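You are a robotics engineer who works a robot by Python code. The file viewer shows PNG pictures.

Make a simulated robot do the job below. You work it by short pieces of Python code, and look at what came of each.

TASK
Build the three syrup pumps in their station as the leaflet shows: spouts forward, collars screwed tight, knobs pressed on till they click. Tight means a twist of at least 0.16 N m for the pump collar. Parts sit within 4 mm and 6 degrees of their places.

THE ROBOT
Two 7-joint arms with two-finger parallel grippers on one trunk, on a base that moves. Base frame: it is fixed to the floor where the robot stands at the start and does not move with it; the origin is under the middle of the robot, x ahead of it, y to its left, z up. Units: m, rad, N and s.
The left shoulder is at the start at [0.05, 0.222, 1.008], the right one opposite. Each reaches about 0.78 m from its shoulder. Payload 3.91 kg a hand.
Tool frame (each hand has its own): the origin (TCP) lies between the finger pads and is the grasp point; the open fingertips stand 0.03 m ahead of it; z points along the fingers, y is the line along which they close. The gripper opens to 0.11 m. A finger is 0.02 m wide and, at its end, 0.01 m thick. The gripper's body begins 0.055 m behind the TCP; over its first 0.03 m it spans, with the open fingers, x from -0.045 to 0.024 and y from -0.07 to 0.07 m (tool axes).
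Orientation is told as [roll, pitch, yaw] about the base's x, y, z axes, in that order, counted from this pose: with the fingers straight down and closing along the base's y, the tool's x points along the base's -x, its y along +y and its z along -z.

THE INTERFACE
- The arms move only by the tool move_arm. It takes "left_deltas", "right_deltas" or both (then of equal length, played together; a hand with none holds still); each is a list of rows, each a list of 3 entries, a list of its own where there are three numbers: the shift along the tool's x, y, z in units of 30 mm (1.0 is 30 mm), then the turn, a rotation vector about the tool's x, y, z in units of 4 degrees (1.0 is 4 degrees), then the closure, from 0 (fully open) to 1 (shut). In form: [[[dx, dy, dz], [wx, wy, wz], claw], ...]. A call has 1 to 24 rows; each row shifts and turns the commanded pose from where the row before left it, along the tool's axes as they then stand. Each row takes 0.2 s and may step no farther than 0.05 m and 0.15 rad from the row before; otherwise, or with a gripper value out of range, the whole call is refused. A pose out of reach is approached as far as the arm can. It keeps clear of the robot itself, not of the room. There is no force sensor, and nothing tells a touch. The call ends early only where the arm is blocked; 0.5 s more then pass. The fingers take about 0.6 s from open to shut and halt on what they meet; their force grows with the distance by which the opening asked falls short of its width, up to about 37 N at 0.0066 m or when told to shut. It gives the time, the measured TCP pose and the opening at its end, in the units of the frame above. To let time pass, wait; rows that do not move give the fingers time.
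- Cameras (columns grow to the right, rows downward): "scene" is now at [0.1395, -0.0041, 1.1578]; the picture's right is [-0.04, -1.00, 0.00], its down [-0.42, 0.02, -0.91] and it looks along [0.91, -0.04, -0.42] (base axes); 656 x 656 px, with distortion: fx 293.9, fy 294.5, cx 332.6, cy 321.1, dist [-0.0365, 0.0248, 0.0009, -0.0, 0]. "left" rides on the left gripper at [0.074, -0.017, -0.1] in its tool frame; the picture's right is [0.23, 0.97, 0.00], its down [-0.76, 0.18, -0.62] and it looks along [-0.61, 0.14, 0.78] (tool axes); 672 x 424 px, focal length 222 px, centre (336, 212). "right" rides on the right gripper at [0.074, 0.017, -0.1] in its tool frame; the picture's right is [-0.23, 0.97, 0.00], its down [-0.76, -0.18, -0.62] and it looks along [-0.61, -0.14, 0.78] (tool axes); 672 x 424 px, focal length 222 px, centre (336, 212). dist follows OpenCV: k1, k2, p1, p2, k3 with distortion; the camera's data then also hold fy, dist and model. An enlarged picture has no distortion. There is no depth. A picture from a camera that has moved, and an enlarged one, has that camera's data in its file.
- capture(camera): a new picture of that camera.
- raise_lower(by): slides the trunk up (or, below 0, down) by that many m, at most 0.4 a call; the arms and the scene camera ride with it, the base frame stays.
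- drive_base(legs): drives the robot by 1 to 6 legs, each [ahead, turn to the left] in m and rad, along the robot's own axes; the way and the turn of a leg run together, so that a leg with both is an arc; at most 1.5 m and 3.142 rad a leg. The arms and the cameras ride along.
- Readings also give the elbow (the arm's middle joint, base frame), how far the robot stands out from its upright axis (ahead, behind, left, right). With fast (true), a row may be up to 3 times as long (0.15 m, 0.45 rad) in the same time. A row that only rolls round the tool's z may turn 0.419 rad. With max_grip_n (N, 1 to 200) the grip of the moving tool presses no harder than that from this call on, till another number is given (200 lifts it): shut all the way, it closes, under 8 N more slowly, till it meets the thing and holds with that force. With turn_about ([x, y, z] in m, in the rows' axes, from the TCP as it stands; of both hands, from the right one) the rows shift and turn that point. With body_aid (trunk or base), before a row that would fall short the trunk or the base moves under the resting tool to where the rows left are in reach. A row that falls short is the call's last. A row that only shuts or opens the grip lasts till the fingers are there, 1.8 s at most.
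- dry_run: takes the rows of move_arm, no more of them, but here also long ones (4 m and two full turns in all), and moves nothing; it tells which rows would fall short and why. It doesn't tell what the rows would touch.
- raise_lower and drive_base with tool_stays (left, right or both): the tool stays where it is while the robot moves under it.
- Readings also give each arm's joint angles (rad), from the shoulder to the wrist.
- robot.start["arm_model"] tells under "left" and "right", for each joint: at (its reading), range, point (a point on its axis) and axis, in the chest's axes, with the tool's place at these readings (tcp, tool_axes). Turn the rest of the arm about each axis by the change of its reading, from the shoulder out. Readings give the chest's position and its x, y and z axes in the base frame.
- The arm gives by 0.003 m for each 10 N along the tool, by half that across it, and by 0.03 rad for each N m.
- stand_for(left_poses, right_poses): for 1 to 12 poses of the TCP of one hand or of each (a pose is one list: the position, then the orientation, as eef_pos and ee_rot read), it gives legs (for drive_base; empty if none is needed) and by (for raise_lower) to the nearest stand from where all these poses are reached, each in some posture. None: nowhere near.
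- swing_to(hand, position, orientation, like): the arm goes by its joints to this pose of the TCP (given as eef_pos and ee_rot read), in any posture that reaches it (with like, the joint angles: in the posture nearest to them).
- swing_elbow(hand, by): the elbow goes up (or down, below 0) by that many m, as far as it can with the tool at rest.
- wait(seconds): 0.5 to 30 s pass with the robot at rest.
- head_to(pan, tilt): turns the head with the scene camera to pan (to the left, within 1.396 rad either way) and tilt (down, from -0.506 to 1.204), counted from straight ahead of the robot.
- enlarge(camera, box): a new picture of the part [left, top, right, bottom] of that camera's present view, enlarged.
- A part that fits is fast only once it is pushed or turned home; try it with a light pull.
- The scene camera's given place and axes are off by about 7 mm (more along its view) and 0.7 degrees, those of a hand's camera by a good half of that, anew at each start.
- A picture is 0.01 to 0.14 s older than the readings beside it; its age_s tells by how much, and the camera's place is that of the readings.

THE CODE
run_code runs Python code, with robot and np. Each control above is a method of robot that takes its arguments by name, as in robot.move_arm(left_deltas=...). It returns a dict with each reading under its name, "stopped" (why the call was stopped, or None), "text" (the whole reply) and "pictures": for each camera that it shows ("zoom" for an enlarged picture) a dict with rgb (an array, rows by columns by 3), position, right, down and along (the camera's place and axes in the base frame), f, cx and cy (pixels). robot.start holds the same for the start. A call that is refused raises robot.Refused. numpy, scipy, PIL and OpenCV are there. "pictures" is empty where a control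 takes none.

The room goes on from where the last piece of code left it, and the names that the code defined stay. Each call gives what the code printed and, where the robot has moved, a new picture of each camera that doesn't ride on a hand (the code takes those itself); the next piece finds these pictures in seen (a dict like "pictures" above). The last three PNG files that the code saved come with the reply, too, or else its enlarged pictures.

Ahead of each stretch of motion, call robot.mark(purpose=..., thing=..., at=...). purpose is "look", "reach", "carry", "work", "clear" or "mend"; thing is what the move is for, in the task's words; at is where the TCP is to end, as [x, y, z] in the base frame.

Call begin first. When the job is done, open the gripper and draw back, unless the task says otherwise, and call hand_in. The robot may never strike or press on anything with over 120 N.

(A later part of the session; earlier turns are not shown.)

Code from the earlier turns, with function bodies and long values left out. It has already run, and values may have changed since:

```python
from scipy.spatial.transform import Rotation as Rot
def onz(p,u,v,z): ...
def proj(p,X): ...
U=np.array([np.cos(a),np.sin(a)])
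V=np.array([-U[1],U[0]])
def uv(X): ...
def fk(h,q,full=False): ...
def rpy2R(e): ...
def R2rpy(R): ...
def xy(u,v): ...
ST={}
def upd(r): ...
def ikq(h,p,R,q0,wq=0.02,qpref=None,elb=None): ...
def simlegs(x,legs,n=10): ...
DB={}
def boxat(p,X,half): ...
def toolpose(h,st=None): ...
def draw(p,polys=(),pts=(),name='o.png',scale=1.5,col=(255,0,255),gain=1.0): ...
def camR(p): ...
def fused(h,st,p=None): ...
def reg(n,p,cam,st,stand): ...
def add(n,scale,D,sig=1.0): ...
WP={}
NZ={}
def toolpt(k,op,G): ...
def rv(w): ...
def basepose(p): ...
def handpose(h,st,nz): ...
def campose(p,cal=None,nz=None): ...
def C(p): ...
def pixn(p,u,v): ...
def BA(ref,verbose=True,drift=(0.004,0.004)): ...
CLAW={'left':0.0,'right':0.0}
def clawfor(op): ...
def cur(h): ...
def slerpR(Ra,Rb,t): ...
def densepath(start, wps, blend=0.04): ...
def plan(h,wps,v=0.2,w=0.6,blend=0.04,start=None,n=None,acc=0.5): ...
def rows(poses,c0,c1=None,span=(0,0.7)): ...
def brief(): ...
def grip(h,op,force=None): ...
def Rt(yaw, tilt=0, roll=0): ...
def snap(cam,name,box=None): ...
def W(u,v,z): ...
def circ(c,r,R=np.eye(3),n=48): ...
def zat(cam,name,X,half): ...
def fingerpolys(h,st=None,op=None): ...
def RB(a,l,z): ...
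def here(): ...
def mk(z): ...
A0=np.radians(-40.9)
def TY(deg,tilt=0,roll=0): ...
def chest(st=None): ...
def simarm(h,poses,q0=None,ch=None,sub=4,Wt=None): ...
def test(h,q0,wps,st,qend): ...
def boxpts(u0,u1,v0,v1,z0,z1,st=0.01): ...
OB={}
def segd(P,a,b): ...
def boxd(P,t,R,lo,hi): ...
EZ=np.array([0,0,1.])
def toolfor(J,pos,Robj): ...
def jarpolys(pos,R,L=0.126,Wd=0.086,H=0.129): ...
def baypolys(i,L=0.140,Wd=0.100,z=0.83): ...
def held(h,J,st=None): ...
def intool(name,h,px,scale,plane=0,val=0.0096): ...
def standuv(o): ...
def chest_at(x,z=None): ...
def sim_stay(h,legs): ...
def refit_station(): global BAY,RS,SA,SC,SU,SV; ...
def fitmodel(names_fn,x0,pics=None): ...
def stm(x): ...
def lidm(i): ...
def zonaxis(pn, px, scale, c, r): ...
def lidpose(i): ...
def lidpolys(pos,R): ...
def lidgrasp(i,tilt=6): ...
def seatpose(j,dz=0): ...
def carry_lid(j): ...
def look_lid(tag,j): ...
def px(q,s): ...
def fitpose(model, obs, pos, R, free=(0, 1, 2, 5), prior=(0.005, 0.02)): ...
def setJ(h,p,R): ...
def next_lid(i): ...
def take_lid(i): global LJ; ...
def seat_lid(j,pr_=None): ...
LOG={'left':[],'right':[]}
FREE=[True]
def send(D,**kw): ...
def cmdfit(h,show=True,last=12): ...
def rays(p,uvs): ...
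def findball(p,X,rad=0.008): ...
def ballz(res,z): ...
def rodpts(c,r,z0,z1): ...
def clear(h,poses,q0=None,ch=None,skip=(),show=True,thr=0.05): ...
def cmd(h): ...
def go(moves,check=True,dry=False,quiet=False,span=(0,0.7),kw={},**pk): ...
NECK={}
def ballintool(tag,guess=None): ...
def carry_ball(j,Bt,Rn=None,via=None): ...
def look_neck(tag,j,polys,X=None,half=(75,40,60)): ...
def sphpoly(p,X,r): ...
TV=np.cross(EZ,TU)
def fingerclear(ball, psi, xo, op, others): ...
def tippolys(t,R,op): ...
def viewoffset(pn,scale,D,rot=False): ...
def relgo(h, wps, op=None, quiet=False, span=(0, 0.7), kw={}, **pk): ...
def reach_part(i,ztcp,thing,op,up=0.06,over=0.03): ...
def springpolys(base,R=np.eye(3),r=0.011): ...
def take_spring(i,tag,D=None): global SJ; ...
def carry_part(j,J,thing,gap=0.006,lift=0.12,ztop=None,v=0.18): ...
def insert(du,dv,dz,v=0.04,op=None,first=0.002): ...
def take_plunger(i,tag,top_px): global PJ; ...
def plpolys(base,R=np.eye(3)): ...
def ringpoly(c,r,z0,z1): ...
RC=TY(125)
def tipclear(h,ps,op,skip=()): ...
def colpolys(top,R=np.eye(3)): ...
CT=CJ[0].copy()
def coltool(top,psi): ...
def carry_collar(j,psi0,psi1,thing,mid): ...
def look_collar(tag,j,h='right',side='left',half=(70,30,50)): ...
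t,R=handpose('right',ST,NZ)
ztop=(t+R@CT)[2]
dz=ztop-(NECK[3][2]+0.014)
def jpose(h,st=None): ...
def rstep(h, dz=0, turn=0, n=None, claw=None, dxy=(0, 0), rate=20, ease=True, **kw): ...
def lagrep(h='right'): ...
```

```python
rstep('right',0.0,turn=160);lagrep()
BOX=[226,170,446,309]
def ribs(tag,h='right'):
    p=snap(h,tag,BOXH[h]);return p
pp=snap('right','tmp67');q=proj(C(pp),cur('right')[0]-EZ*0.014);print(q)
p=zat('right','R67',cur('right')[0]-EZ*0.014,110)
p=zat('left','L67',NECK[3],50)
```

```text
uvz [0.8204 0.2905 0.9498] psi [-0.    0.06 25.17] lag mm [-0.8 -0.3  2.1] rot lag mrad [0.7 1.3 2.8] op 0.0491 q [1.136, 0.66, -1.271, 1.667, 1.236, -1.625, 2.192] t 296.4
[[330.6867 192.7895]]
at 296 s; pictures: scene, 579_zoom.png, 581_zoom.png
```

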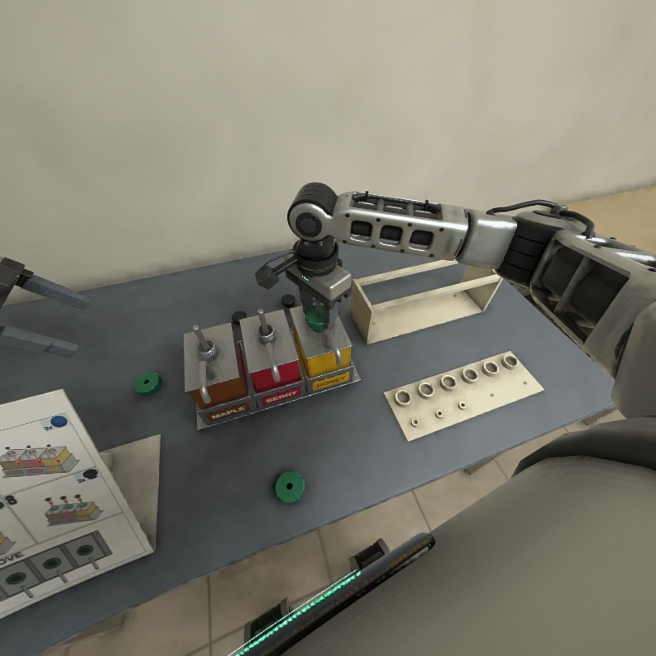

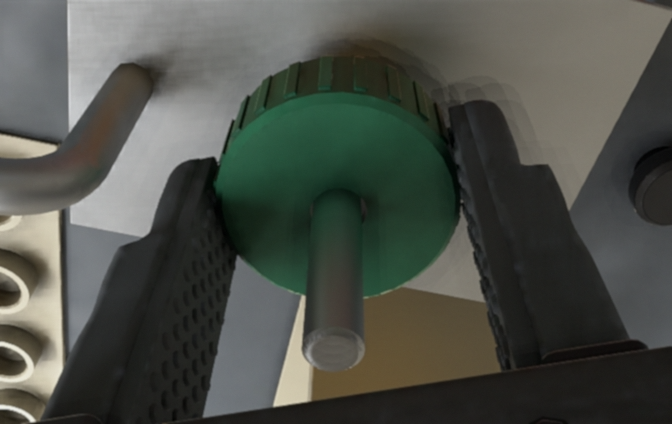

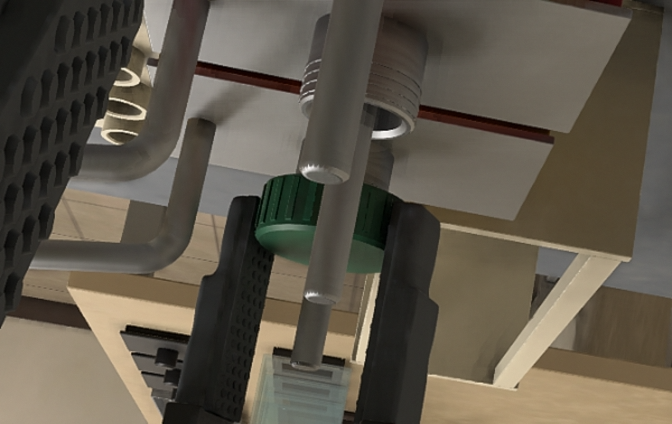

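```python
def rollrows(turn,dzs,claw,rate=22):
    n=int(np.ceil(abs(turn)/rate))+1;w=np.ones(n);w[0]=w[-1]=0.5;w/=w.sum();s=np.r_[0,np.cumsum(w)]
    z=np.array([dzs(x) for x in s])
    return [[[0,0,float((z[i+1]-z[i])/0.03)],[0,0,float(turn*w[i]/4)],claw] for i in range(n)]
def windback(h,turn,ztarget,zlift=0.962,force=10,op=0.057):
    zc=cmd(h)[0][2];up=max(0,zlift-zc);dn=zc-ztarget
    sm=lambda x:(lambda y:y*y*(3-2*y))(np.clip(x,0,1))
    f=lambda s:-up*sm(s/0.35)+(up+dn)*sm((s-0.68)/0.32)
    c=clawfor(op);Z=[[0,0,0],[0,0,0]]
    FREE[0]=True
    send({h:[Z+[c]]+rollrows(-turn,f,c)});lagrep(h)
    FREE[0]=False
    send({h:[Z+[1.0]]},max_grip_n=force)
def stroke(h,turn,extra=0.0004,rate=22):
    send({h:rollrows(turn,lambda s:s*(turn/360*0.003+extra),1.0,rate)});return lagrep(h)
try:
    windback('right',280,0.9498)
    lagrep();a=zat('right','R68a',cur('right')[0]-EZ*0.014,110)
    stroke('right',280)
    b=zat('right','R68b',cur('right')[0]-EZ*0.014,110)
except robot.Refused as e: print('refused',e)
```

```text
refused row 3 steps farther than a row can; nothing moved
at 296 s; pictures: scene
```

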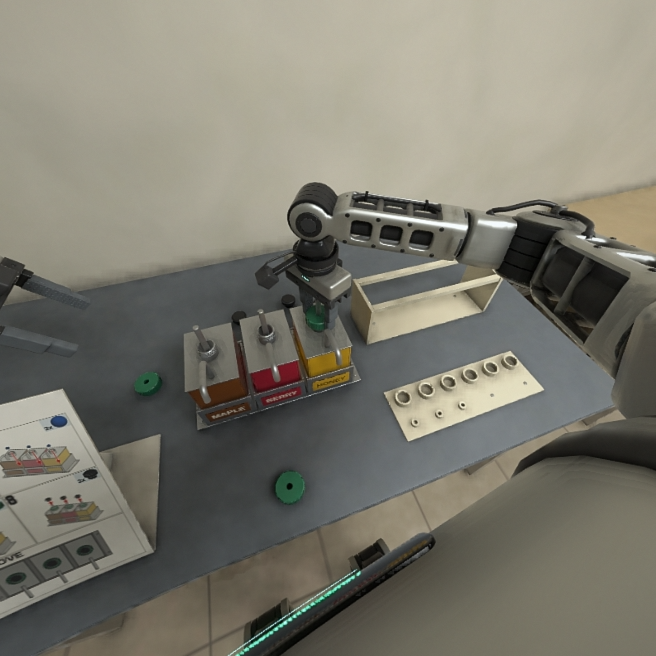

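```python
def windback(h,turn,ztarget,zlift=0.961,force=10,op=0.057):
    zc=cmd(h)[0][2];up=max(0,zlift-zc);dn=zc-ztarget
    c=clawfor(op);Z=[[0,0,0],[0,0,0]];n=int(np.ceil((turn-20)/23))
    R_=[Z+[c],[[0,0,-up/0.03],[0,0,-2.0],c]]+[[[0,0,0],[0,0,-(turn-20)/n/4],c]]*n+[[[0,0,0.7*(up+dn)/0.03],[0,0,-2.0],c],[[0,0,0.3*(up+dn)/0.03],[0,0,-1.0],c]]
    FREE[0]=True
    send({h:R_});lagrep(h)
    FREE[0]=False
    send({h:[Z+[1.0]]},max_grip_n=force)
try:
    windback('right',280,0.9498)
    lagrep();a=zat('right','R68a',cur('right')[0]-EZ*0.014,110)
    stroke('right',280)
    b=zat('right','R68b',cur('right')[0]-EZ*0.014,110)
except robot.Refused as e: print('refused',e)
```

```text
uvz [0.8216 0.2909 0.9499] psi [  0.08  -0.03 -54.5 ] lag mm [0.4 0.2 0.2] rot lag mrad [-0.2 -0.7  8.2] op 0.0571 q [1.351, 0.686, -1.571, 1.667, 1.386, -1.45, -2.655] t 300.3
uvz [0.8216 0.2909 0.9499] psi [  0.07  -0.03 -54.76] lag mm [0.4 0.2 0.1] rot lag mrad [-0.2 -0.7  3.7] op 0.0484 q [1.351, 0.686, -1.571, 1.667, 1.386, -1.45, -2.651] t 301.2
uvz [0.8201 0.2913 0.9478] psi [ 0.02 -0.02 25.22] lag mm [-1.1  0.6  0.8] rot lag mrad [0.8 0.1 3.3] op 0.0484 q [1.103, 0.654, -1.236, 1.667, 1.208, -1.639, 2.182] t 304.5
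at 305 s; pictures: scene, 588_zoom.png, 591_zoom.png
```

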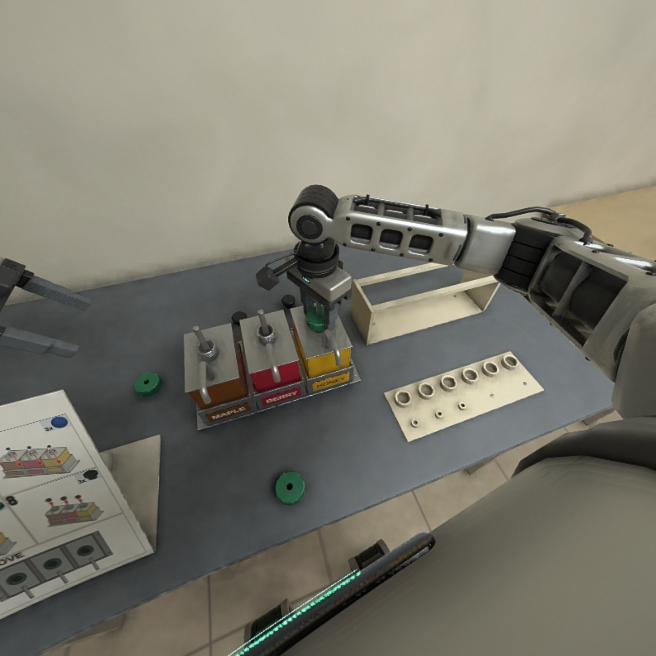

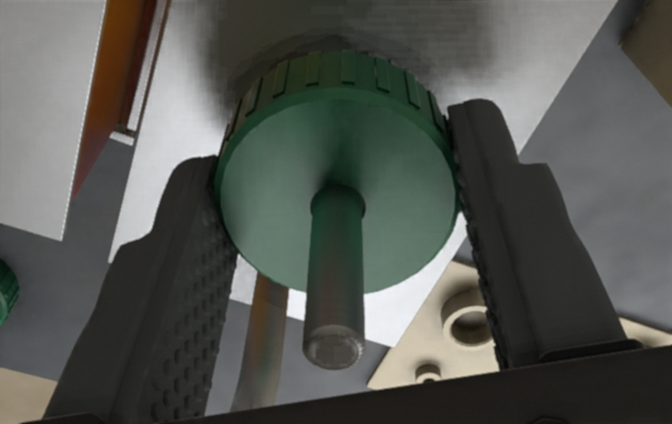

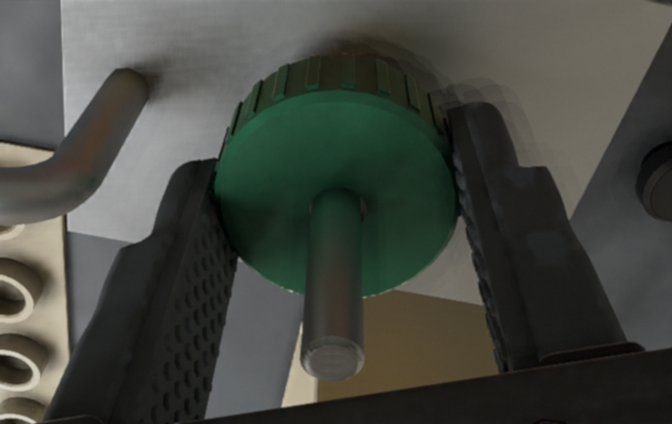

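```python
HB=[221,123,441,262]
def cyc(tag,turn=290,back=None,h='right',force=10):
    z=jpose(h)[0][2]
    windback(h,turn if back is None else back,z,force=force)
    a=snap(h,tag+'a',HB);z0=jpose(h)[0][2]
    stroke(h,turn)
    b=snap(h,tag+'b',HB);print('descent mm',round((z0-jpose(h)[0][2])*1000,2))
cyc('R69')
```

```text
uvz [0.8193 0.2908 0.948 ] psi [  0.29  -0.11 -44.66] lag mm [-1.7  0.1  0.2] rot lag mrad [-1.1 -4.3  5. ] op 0.0579 q [1.346, 0.681, -1.569, 1.663, 1.379, -1.452, -2.826] t 308.3
uvz [0.8209 0.2908 0.9462] psi [ 0.14  0.12 25.02] lag mm [-0.1  0.1  1.2] rot lag mrad [ 3.4  2.2 -0.5] op 0.0492 q [1.084, 0.649, -1.208, 1.667, 1.194, -1.653, 2.178] t 312.8
descent mm 1.76
at 313 s; pictures: scene, 595_zoom.png, 597_zoom.png
```

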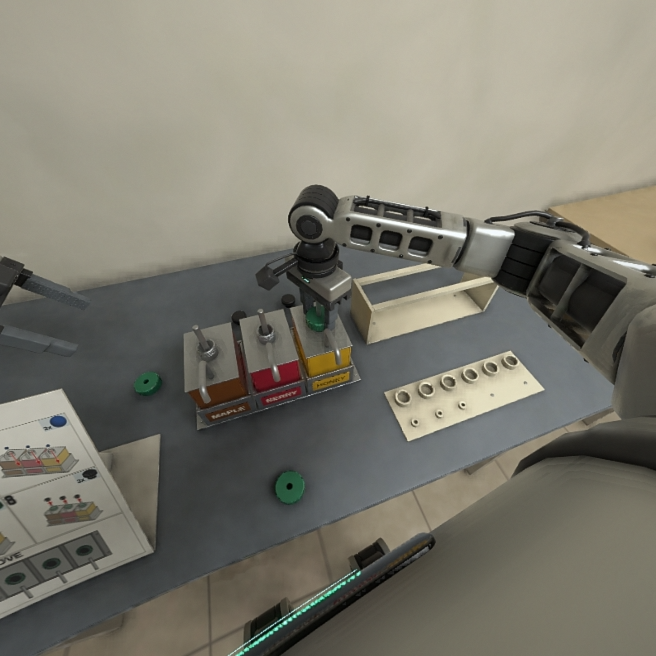

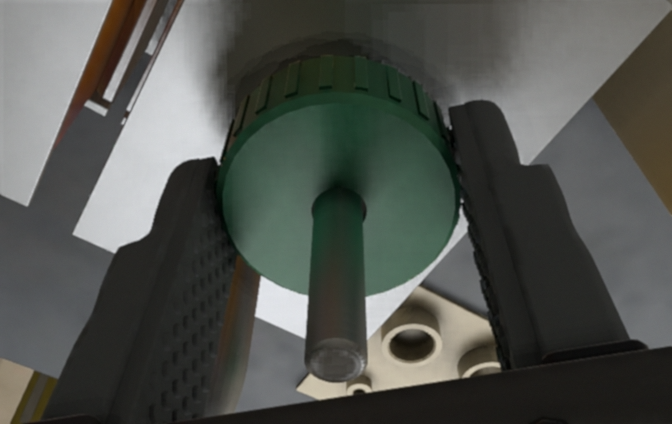

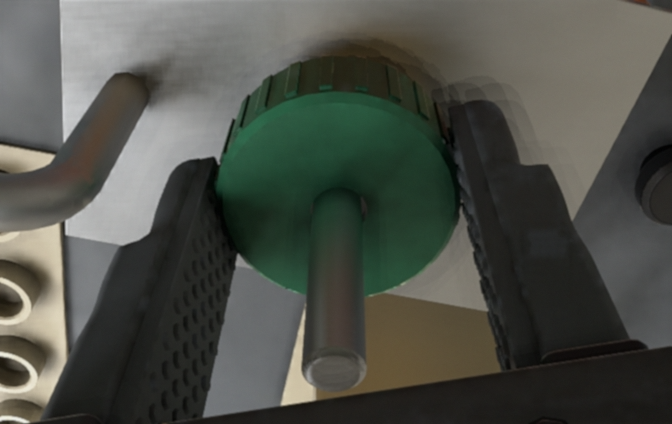

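```python
from PIL import Image
def side_collar(tag,j,zs,cam='left',half=50,scale=2):
    p=zat(cam,tag,NECK[j],half)
    po=[]
    for z in zs: po+=[circ(NECK[j]+EZ*z,0.0235)]
    draw(C(p),po,name=tag+'.png',scale=scale,gain=1.6);return p
side_collar('L70',3,[0.0157-0.0071])
draw(C('L67'),[circ(NECK[3]+EZ*(0.0157-0.00233),0.0235)],name='L67.png',scale=2,gain=1.6)
a=np.hstack([DB['R69a']['rgb'][30:150,200:470],DB['R69b']['rgb'][30:150,200:470]]);b=np.hstack([DB['R68a']['rgb'][30:150,200:470],DB['R68b']['rgb'][30:150,200:470]])
im=np.vstack([b,a]).astype(float);Image.fromarray(np.clip(im*2.2,0,255).astype('uint8')).resize((1350,600),Image.BICUBIC).save('ribs.png')
```

```text
at 313 s; pictures: L70.png, L67.png, ribs.png
```

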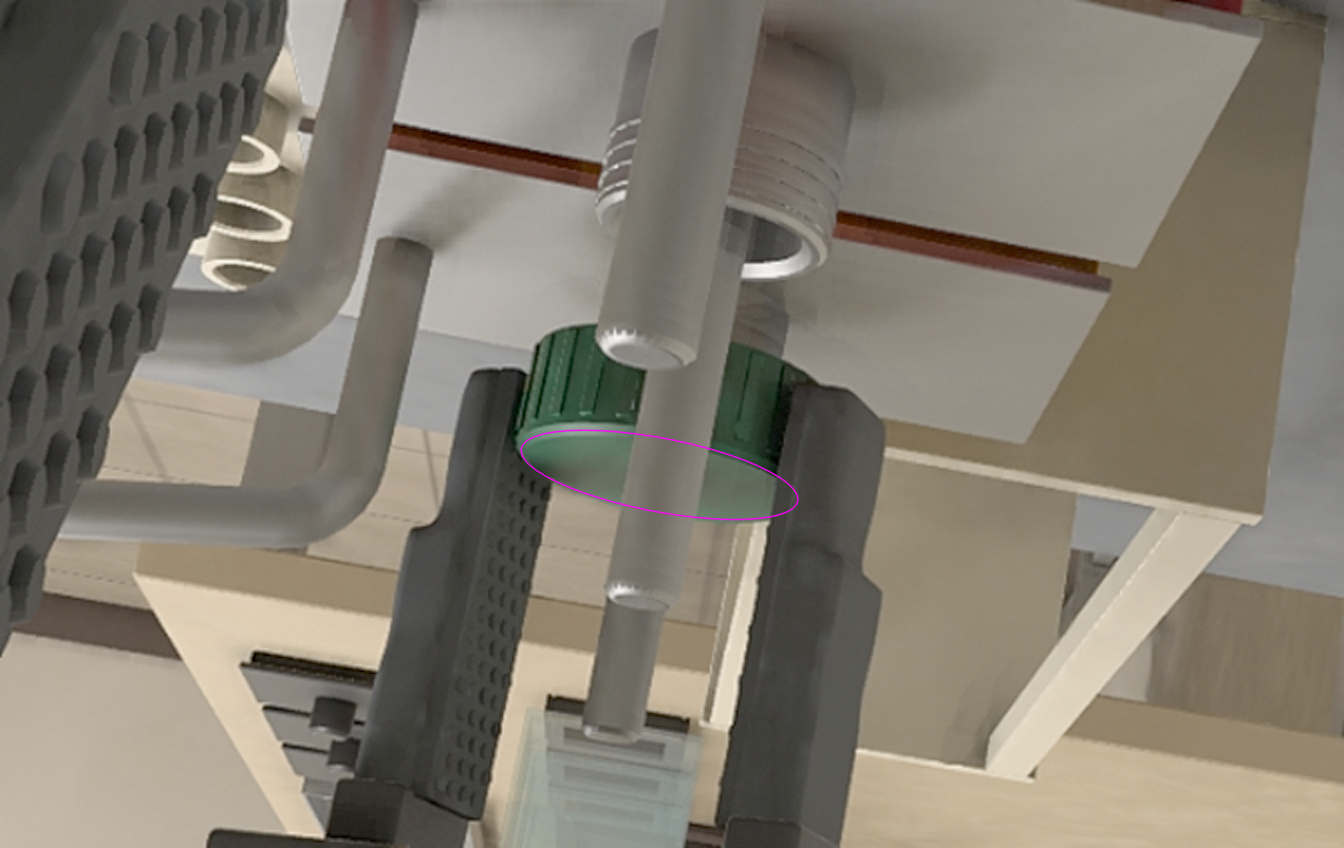

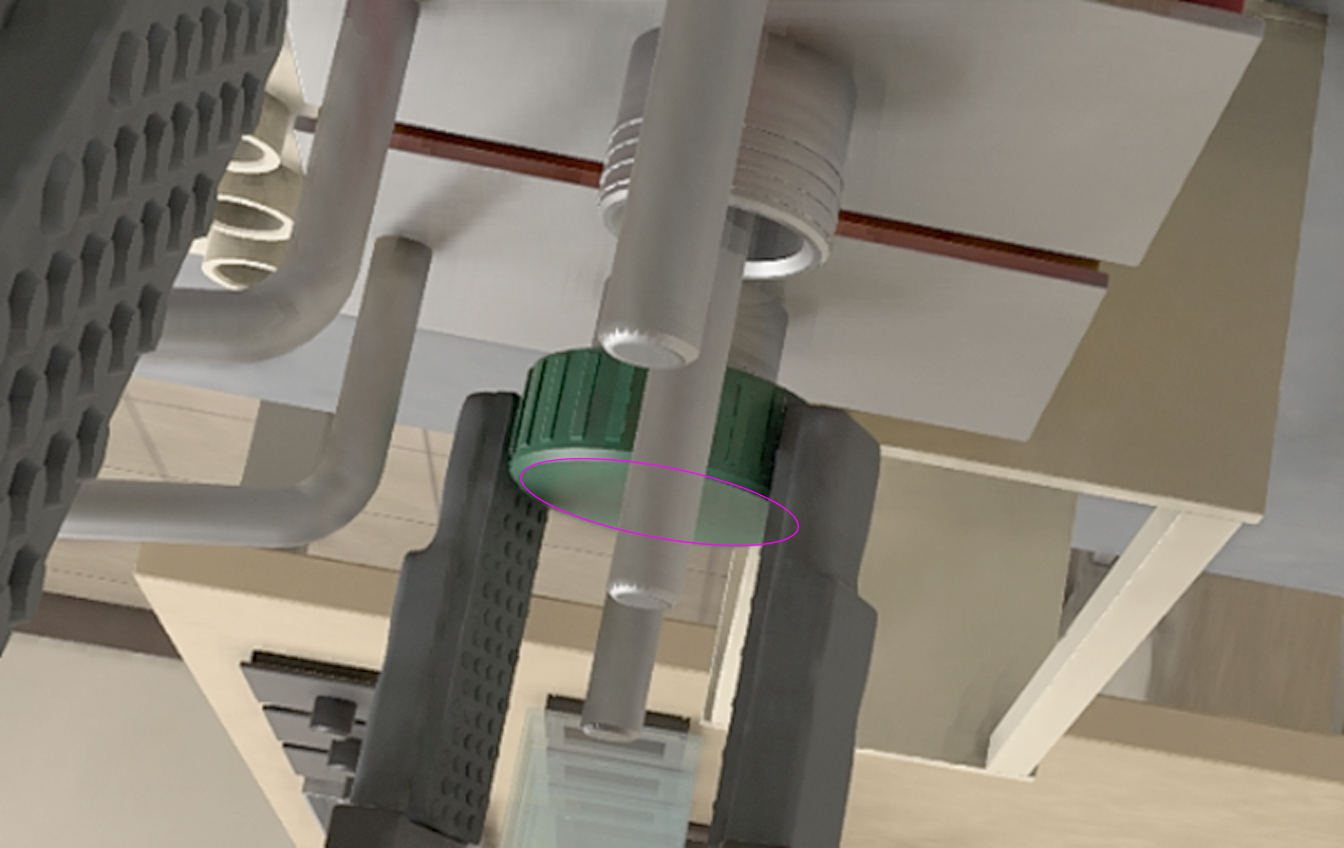

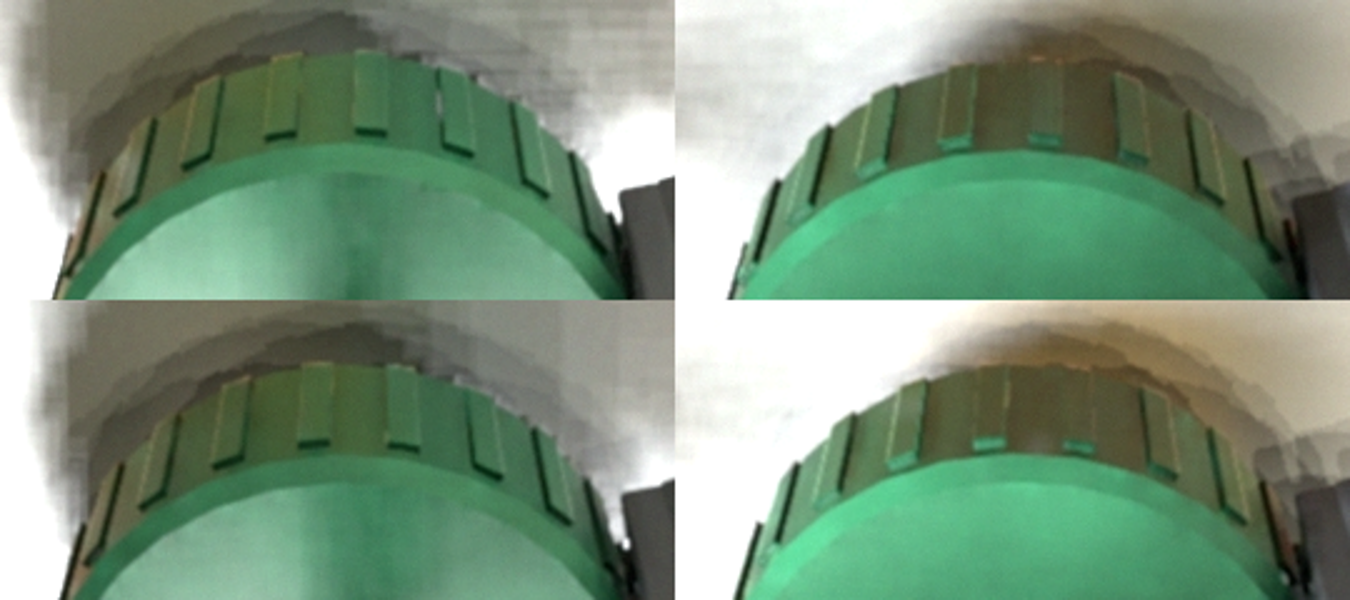

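```python
def ribcmp(*tags):
    im=np.hstack([DB[t]['rgb'][30:150,200:470] for t in tags]).astype(float);Image.fromarray(np.clip(im*2.0,0,255).astype('uint8')).resize((int(im.shape[1]*2.5),300),Image.BICUBIC).save('ribs.png')
cyc('R71')
side_collar('L71',3,[0.0157-0.0095]);ribcmp('R71a','R71b')
```

```text
uvz [0.8214 0.2912 0.9467] psi [  0.01  -0.1  -44.97] lag mm [0.4 0.4 0.5] rot lag mrad [-1.   0.6 -0.1] op 0.0571 q [1.333, 0.684, -1.546, 1.663, 1.375, -1.464, -2.826] t 316.7
uvz [0.8199 0.2903 0.9444] psi [-0.26  0.08 25.81] lag mm [-1.1 -0.5  1. ] rot lag mrad [-3.2  3.6 13.5] op 0.0494 q [1.052, 0.634, -1.168, 1.656, 1.171, -1.679, 2.152] t 321.2
descent mm 2.25
at 321 s; pictures: scene, L71.png, ribs.png
```

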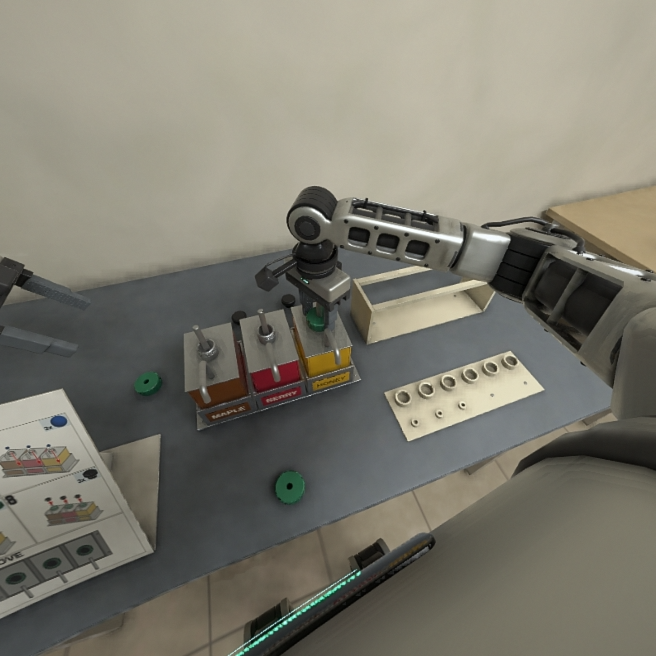

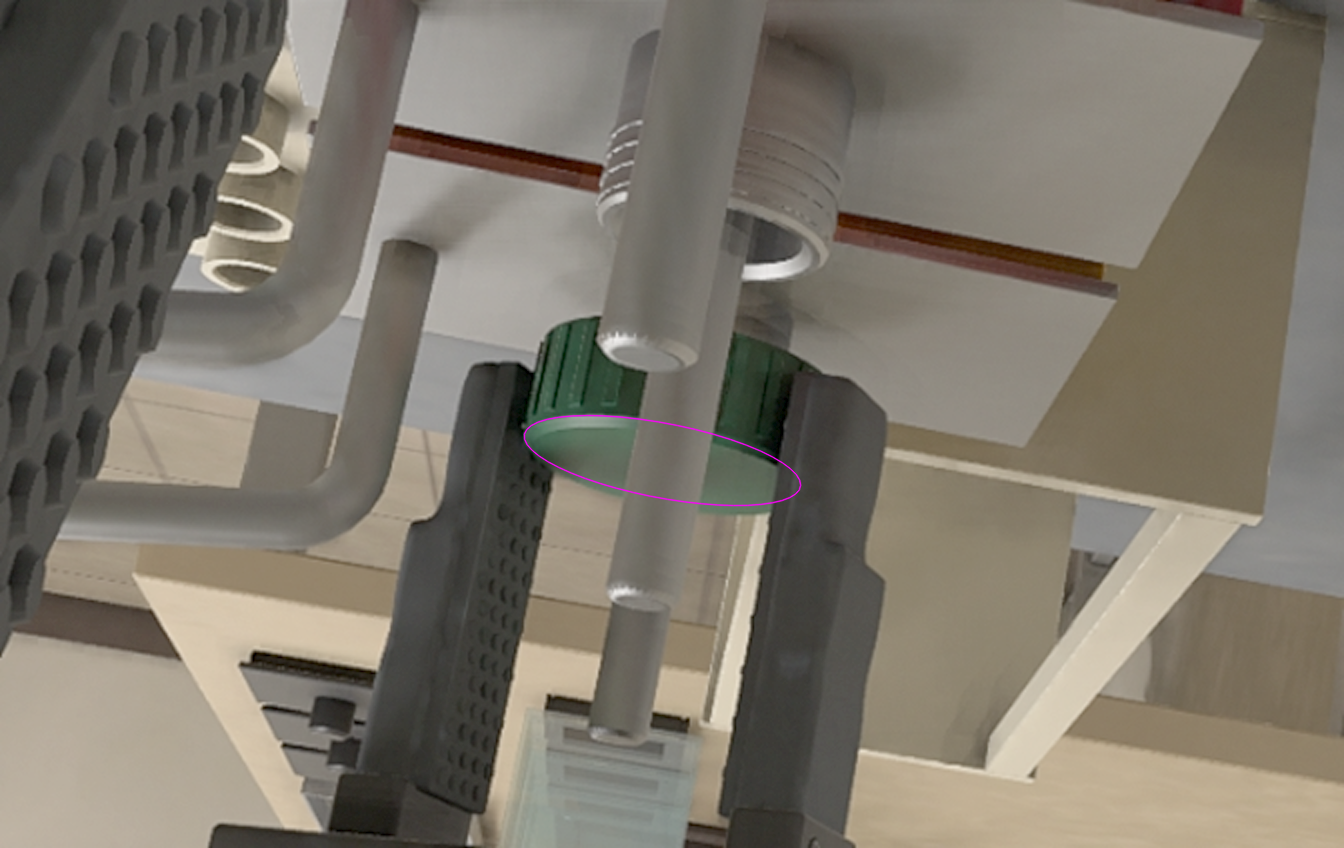

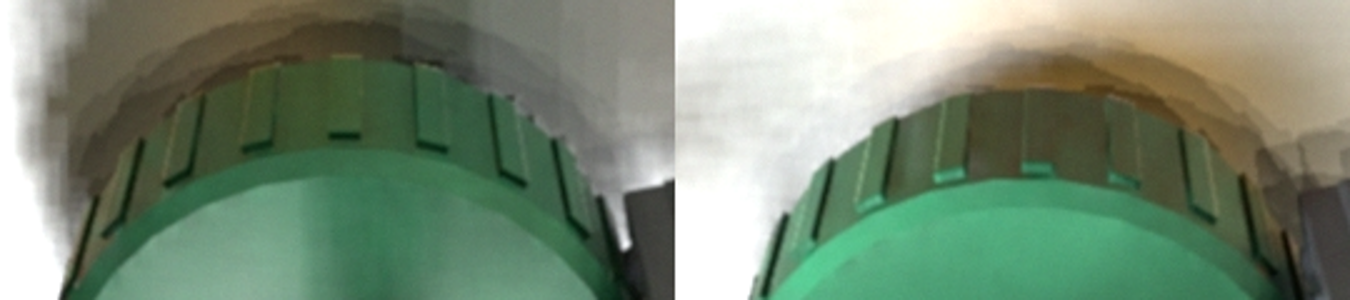

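```python
def lidpoly(j,z=0.8985):
    n=uv(NECK[j]);return np.array([W(n[0]+a,n[1]+b,z) for a,b in [(-0.0448,-0.0645),(0.0448,-0.0645),(0.0448,0.0645),(-0.0448,0.0645),(-0.0448,-0.0645)]])
a=zat('scene','S72',NECK[3]-EZ*0.03-TV*0.02,62)
draw(C(a),[lidpoly(3),lidpoly(2),circ(NECK[3]+EZ*0.0072,0.0235)],name='z1.png',scale=1.6,gain=1.2)
p=snap('right','R72');draw(C(p),[lidpoly(3),lidpoly(2)],name='r.png',scale=2,gain=1.3)
Image.fromarray(np.hstack([DB['R71a']['rgb'],DB['R71b']['rgb']])).save('o.png')
for l in LOG['right'][-14:]: print(l[3],l[2])
```

```text
289.6 True
291.8 False
292.4 False
294.2 False
296.4 False
300.3 True
301.2 False
304.5 False
308.3 True
309.3 False
312.8 False
316.7 True
317.6 False
321.2 False
at 321 s; pictures: z1.png, r.png, o.png
```

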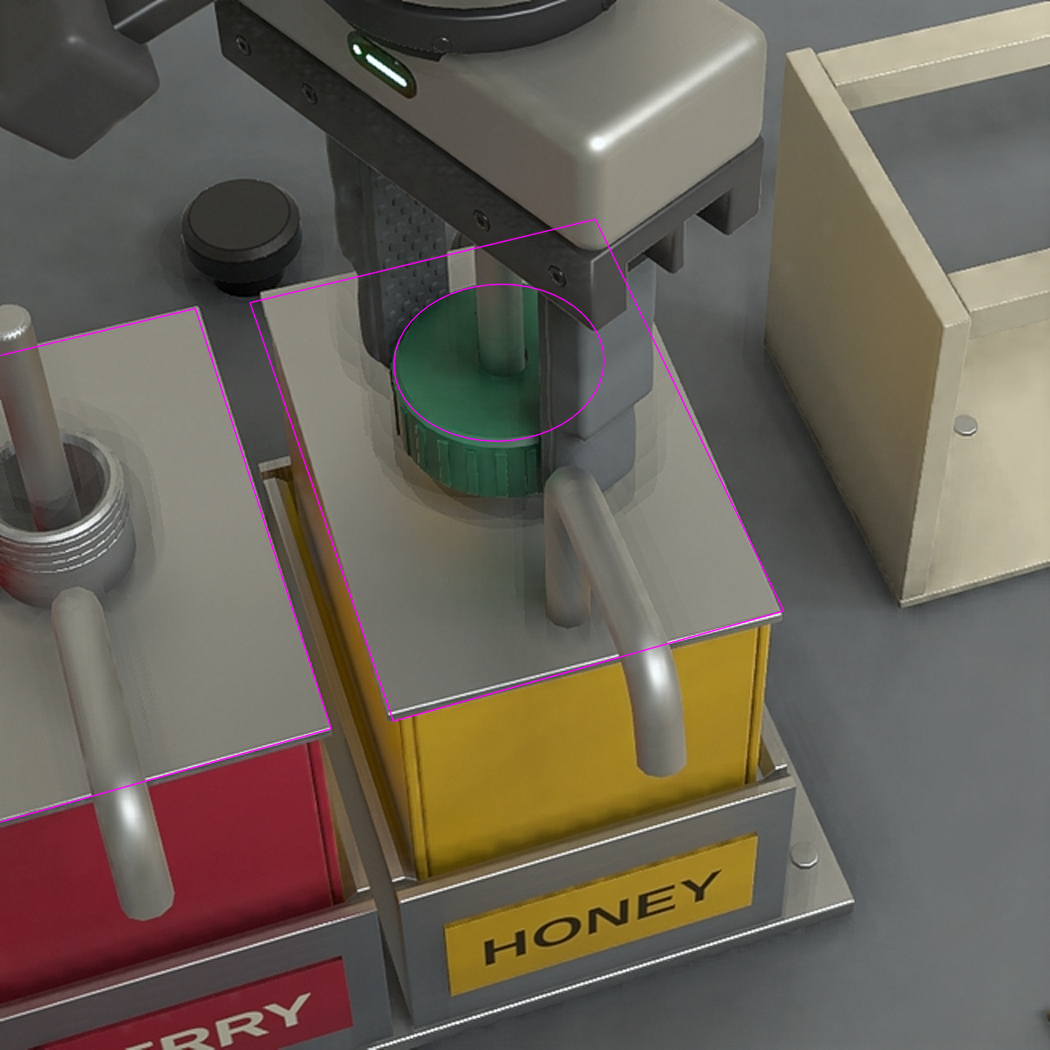

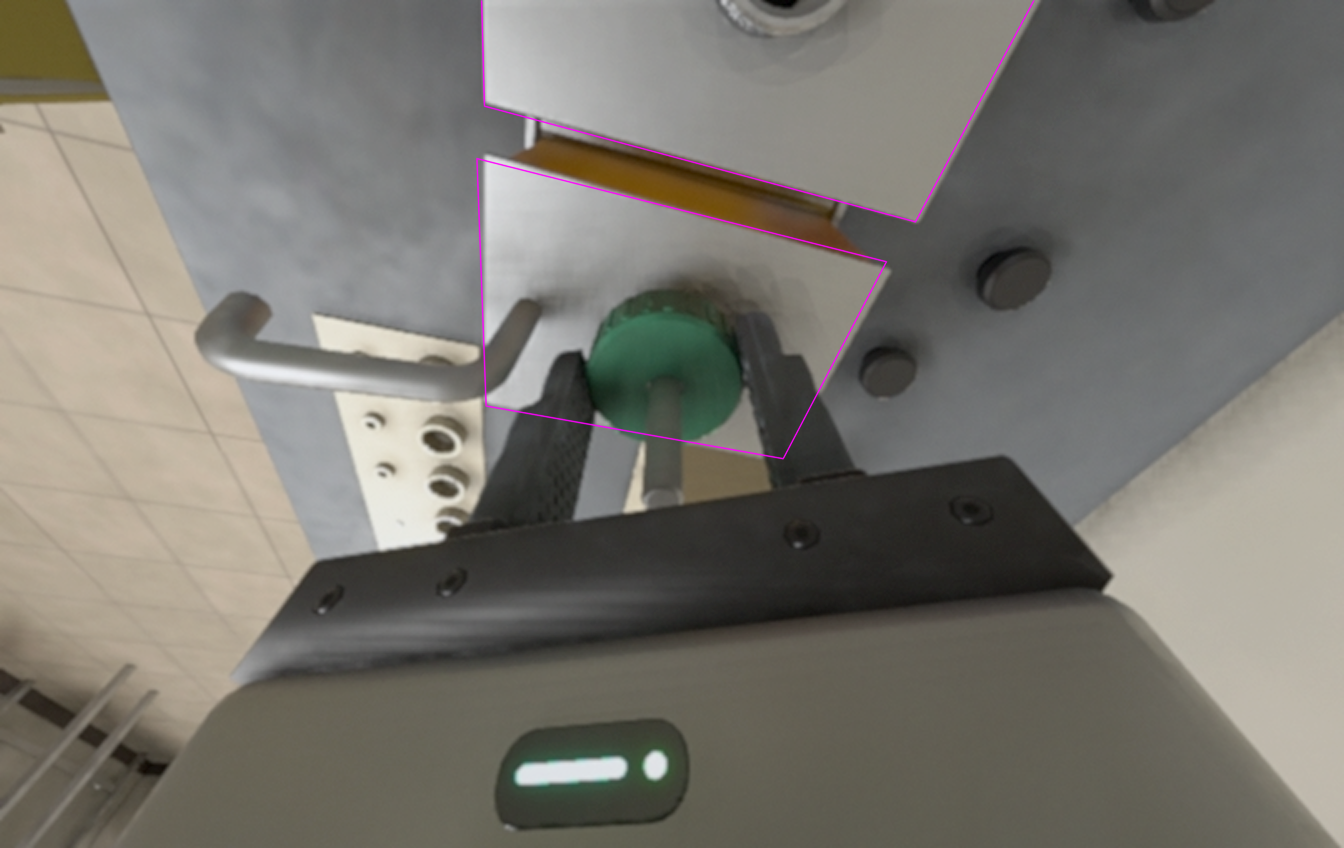

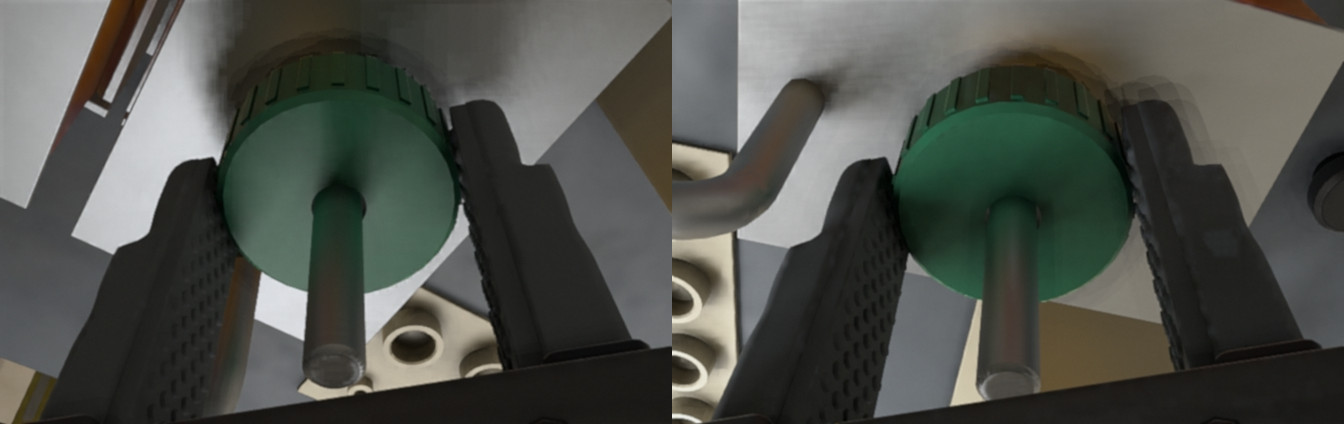

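```python
q0=ST['right_joint angles'];R0m=jpose('right')[1]
t0,R0_=cmd('right')
robot.mark(purpose='clear',thing='collar of the honey pump',at=list(map(float,t0+EZ*0.07)))
FREE[0]=True
grip('right',0.058);lagrep()
print('spring-forward mrad',(Rot.from_matrix(jpose('right')[1]@R0m.T).as_rotvec()*1000).round(1),np.array(ST['right_joint angles'])-q0)
OB['col3']=rodpts(NECK[3],0.025,0.91,0.93)
tg=WP['c2'].copy();tg[2]=0.7925
t0,R0_=cmd('right')
wps=[(t0+EZ*0.08,None),(W(0.74,0.15,1.02),TY(95)),(W(0.69,0.065,0.94),RC),(tg+EZ*0.035,RC)]
ps=plan('right',wps,blend=0.025,start=(t0,R0_),w=0.7);N=len(ps)-1;span=(0.25,0.7)
clear('right',plan('right',wps+[(tg,RC)],blend=0.025,start=(t0,R0_),w=0.7))
ops=[0.058+(0.07-0.058)*np.clip((i/N-span[0])/(span[1]-span[0]),0,1) for i in range(N+1)]
print(tipclear('right',ps[2:],ops[2:],skip=['col3']),[uv(p[0]).round(3).tolist() for p in ps])
```

```text
right opening 0.0579
uvz [0.82   0.2907 0.9445] psi [-0.   -0.07 25.23] lag mm [-0.9 -0.   1. ] rot lag mrad [0.5 0.1 3.2] op 0.0579 q [1.051, 0.634, -1.168, 1.66, 1.164, -1.677, 2.164] t 322.3
spring-forward mrad [  3.6  -3.8 -10.1] [-0.001  0.     0.     0.004 -0.007  0.002  0.012]
right N 21 maxerr 0.0 q [ 0.85  0.31 -1.76  1.87  0.79 -1.43  1.19] margin [1.79 0.72 0.8  0.33 1.52 0.15 0.79] elbow [0.971 0.112 1.037] {'pumps': (0.041, 'body', 17), 'rod3': (0.029, 'body', 1)}
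(0.0009, 'pumps', 0) [[0.821, 0.291, 0.944], [0.821, 0.291, 0.951], [0.821, 0.291, 0.975], [0.82, 0.288, 1.012], [0.812, 0.275, 1.022], [0.805, 0.264, 1.023], [0.796, 0.248, 1.022], [0.787, 0.232, 1.022], [0.778, 0.216, 1.022], [0.769, 0.2, 1.021], [0.76, 0.184, 1.021], [0.751, 0.168, 1.02], [0.743, 0.155, 1.018], [0.728, 0.13, 1.002], [0.715, 0.108, 0.98], [0.702, 0.086, 0.959], [0.692, 0.068, 0.936], [0.691, 0.064, 0.897], [0.692, 0.063, 0.859], [0.692, 0.062, 0.835], [0.692, 0.062, 0.828]]
at 322 s; pictures: scene
```

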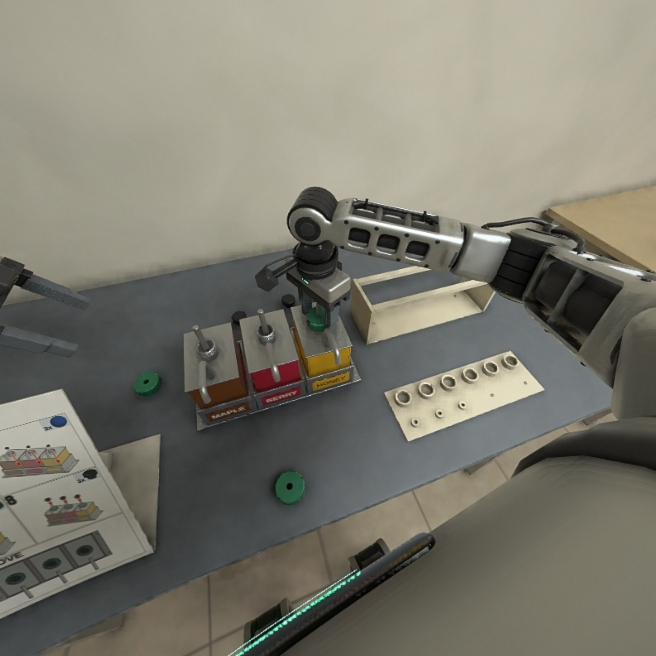

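```python
robot.mark(purpose='reach',thing='green collar for the berry pump',at=tg.tolist())
go({'right':(wps,0.07)},blend=0.025,span=span,w=0.7)
p=zat('right','R73',WP['c2'],120)
draw(C(p),colpolys(WP['c2']),name='r.png',scale=2,gain=1.2)
a=zat('scene','S73',(NECK[3]+NECK[2])/2-EZ*0.01-TV*0.02,70)
draw(C(a),[lidpoly(3),lidpoly(2),circ(NECK[3]+EZ*0.0072,0.0235),circ(NECK[3]+EZ*0.0532,0.005),circ(NECK[2]+EZ*0.0532,0.005),circ(NECK[2],0.016)],name='z1.png',scale=1.6,gain=1.2)
```

```text
right uvz [0.692  0.0625 0.8274] rpy [  0.01  -0.05 125.43] op 0.0701 elbow [0.967 0.136 1.065] q [0.981, 0.314, -1.798, 1.974, 0.888, -1.45, 1.264] t 326.8
at 327 s; pictures: scene, r.png, z1.png
```

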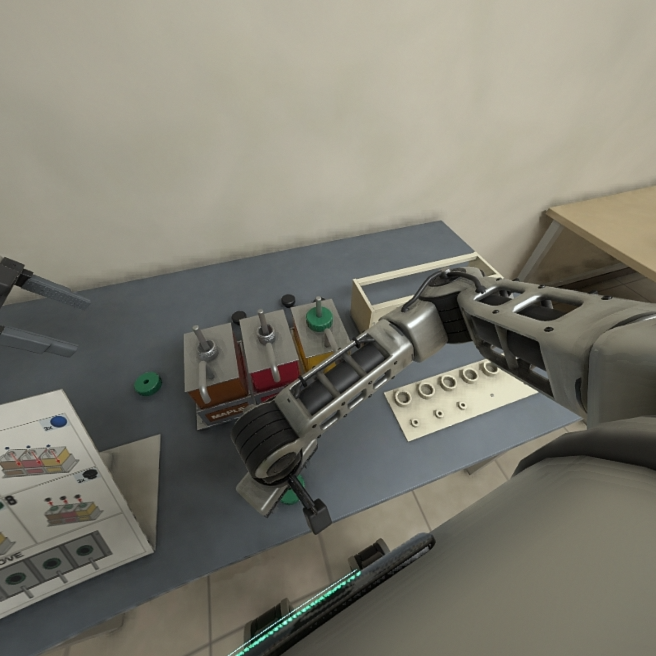

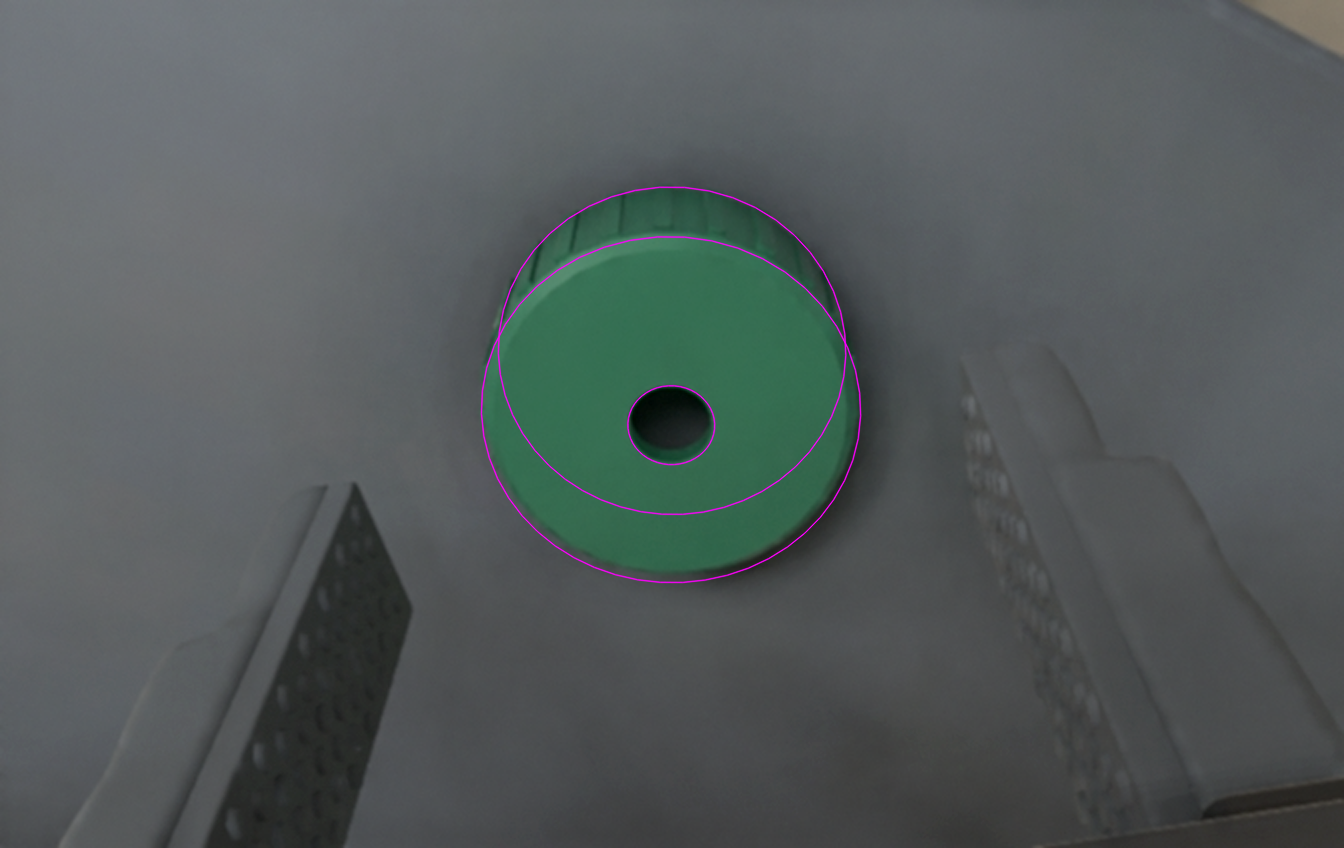

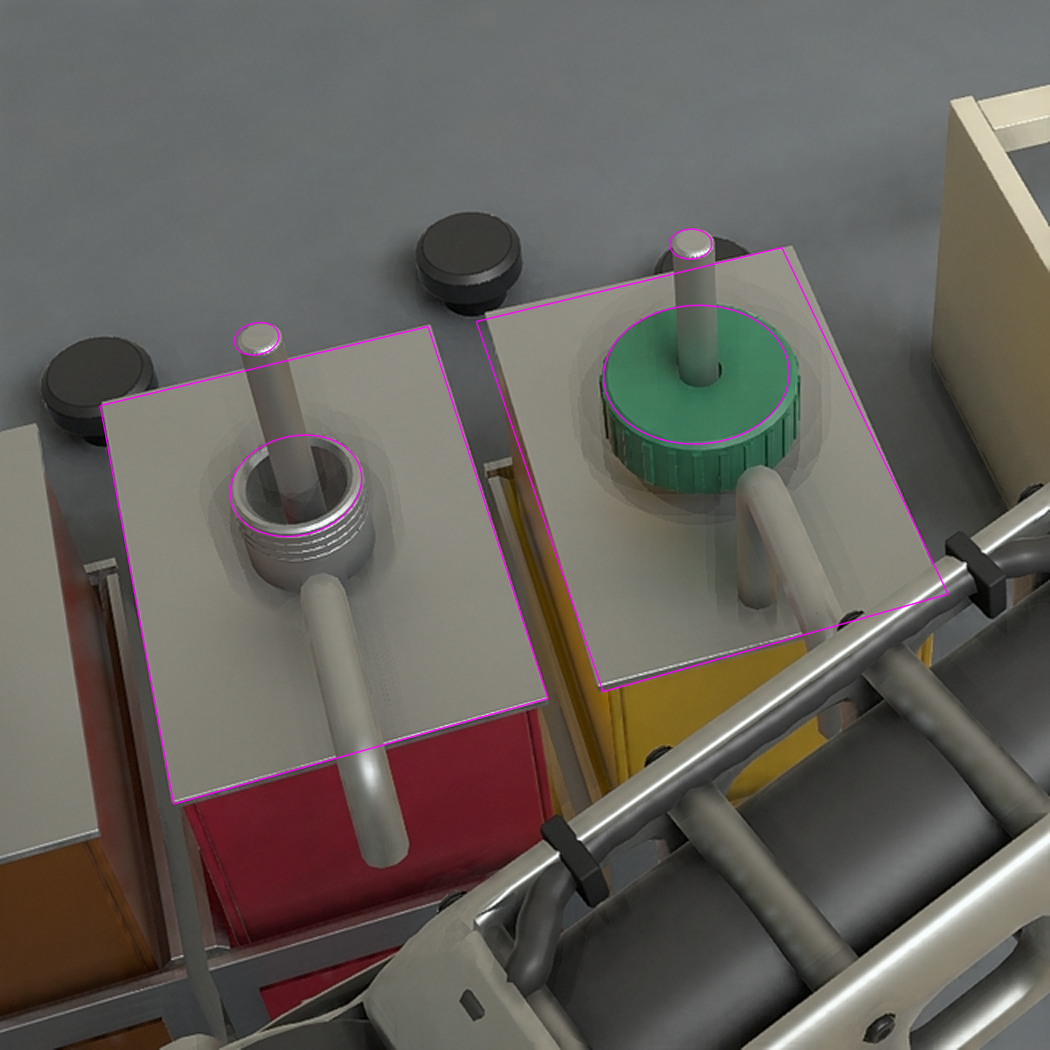

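```python
ctop=onz(C('R73'),*px((671,424.5),2),0.7788);print(uv(ctop))
tg=ctop.copy();tg[2]=0.7928
relgo('right',[(tg+EZ*0.02,RC),(tg,RC)],op=0.06,v=0.06,blend=0.004)
grip('right',0,force=10)
p=zat('right','R74',ctop,120);t,R=handpose('right',ST,NZ)
CT=R.T@(ctop-t);CT[1]=0;print('collar in tool',CT)
draw(C(p),colpolys(t+R@CT),name='r0.png',scale=2,gain=1.2)
assert 0.046<ST['right_opening']<0.052
carry_collar(2,125,318,'green collar for the berry pump',[W(0.692,0.07,0.93),W(0.70,0.125,1.02)])
look_collar('75',2)
```

```text
[0.6921 0.0623 0.7788]
right uvz [0.6923 0.0629 0.7931] rpy [  0.07   0.1  125.07] op 0.0644 lag [ 0.6  0.6 -0.2] q [0.925, 0.302, -1.831, 1.878, 0.833, -1.382, 1.236] t 328.7
right opening 0.0489
collar in tool [-0.0004  0.      0.0141]
right N 29 maxerr 0.0 q [ 1.51  0.39 -1.61  1.51  1.51 -1.5  -2.74] margin [1.4  0.7  0.74 0.35 1.3  0.45 0.27] elbow [0.984 0.182 1.21 ] {'pumps': (0.027, 'body', 5)}
part clearance (0.0069, 'pumps', 29)
[[0.711, 0.226, 1.029], [0.713, 0.24, 1.03], [0.714, 0.255, 1.032], [0.716, 0.269, 1.033], [0.717, 0.279, 1.034], [0.718, 0.291, 1.029], [0.718, 0.293, 1.006], [0.718, 0.293, 0.998]]
Traceback (most recent call last):
  File "code115", line 9, in <module>
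    carry_collar(2,125,318,'green collar for the berry pump',[W(0.692,0.07,0.93),W(0.70,0.125,1.02)])
    ~~~~~~~~~~~~^^^^^^^^^^^^^^^^^^^^^^^^^^^^^^^^^^^^^^^^^^^^^^^^^^^^^^^^^^^^^^^^^^^^^^^^^^^^^^^^^^^^^
  File "code102", line 13, in carry_collar
    assert low[0]>0.008
           ^^^^^^^^^^^^
AssertionError
at 331 s; pictures: scene, r0.png
```

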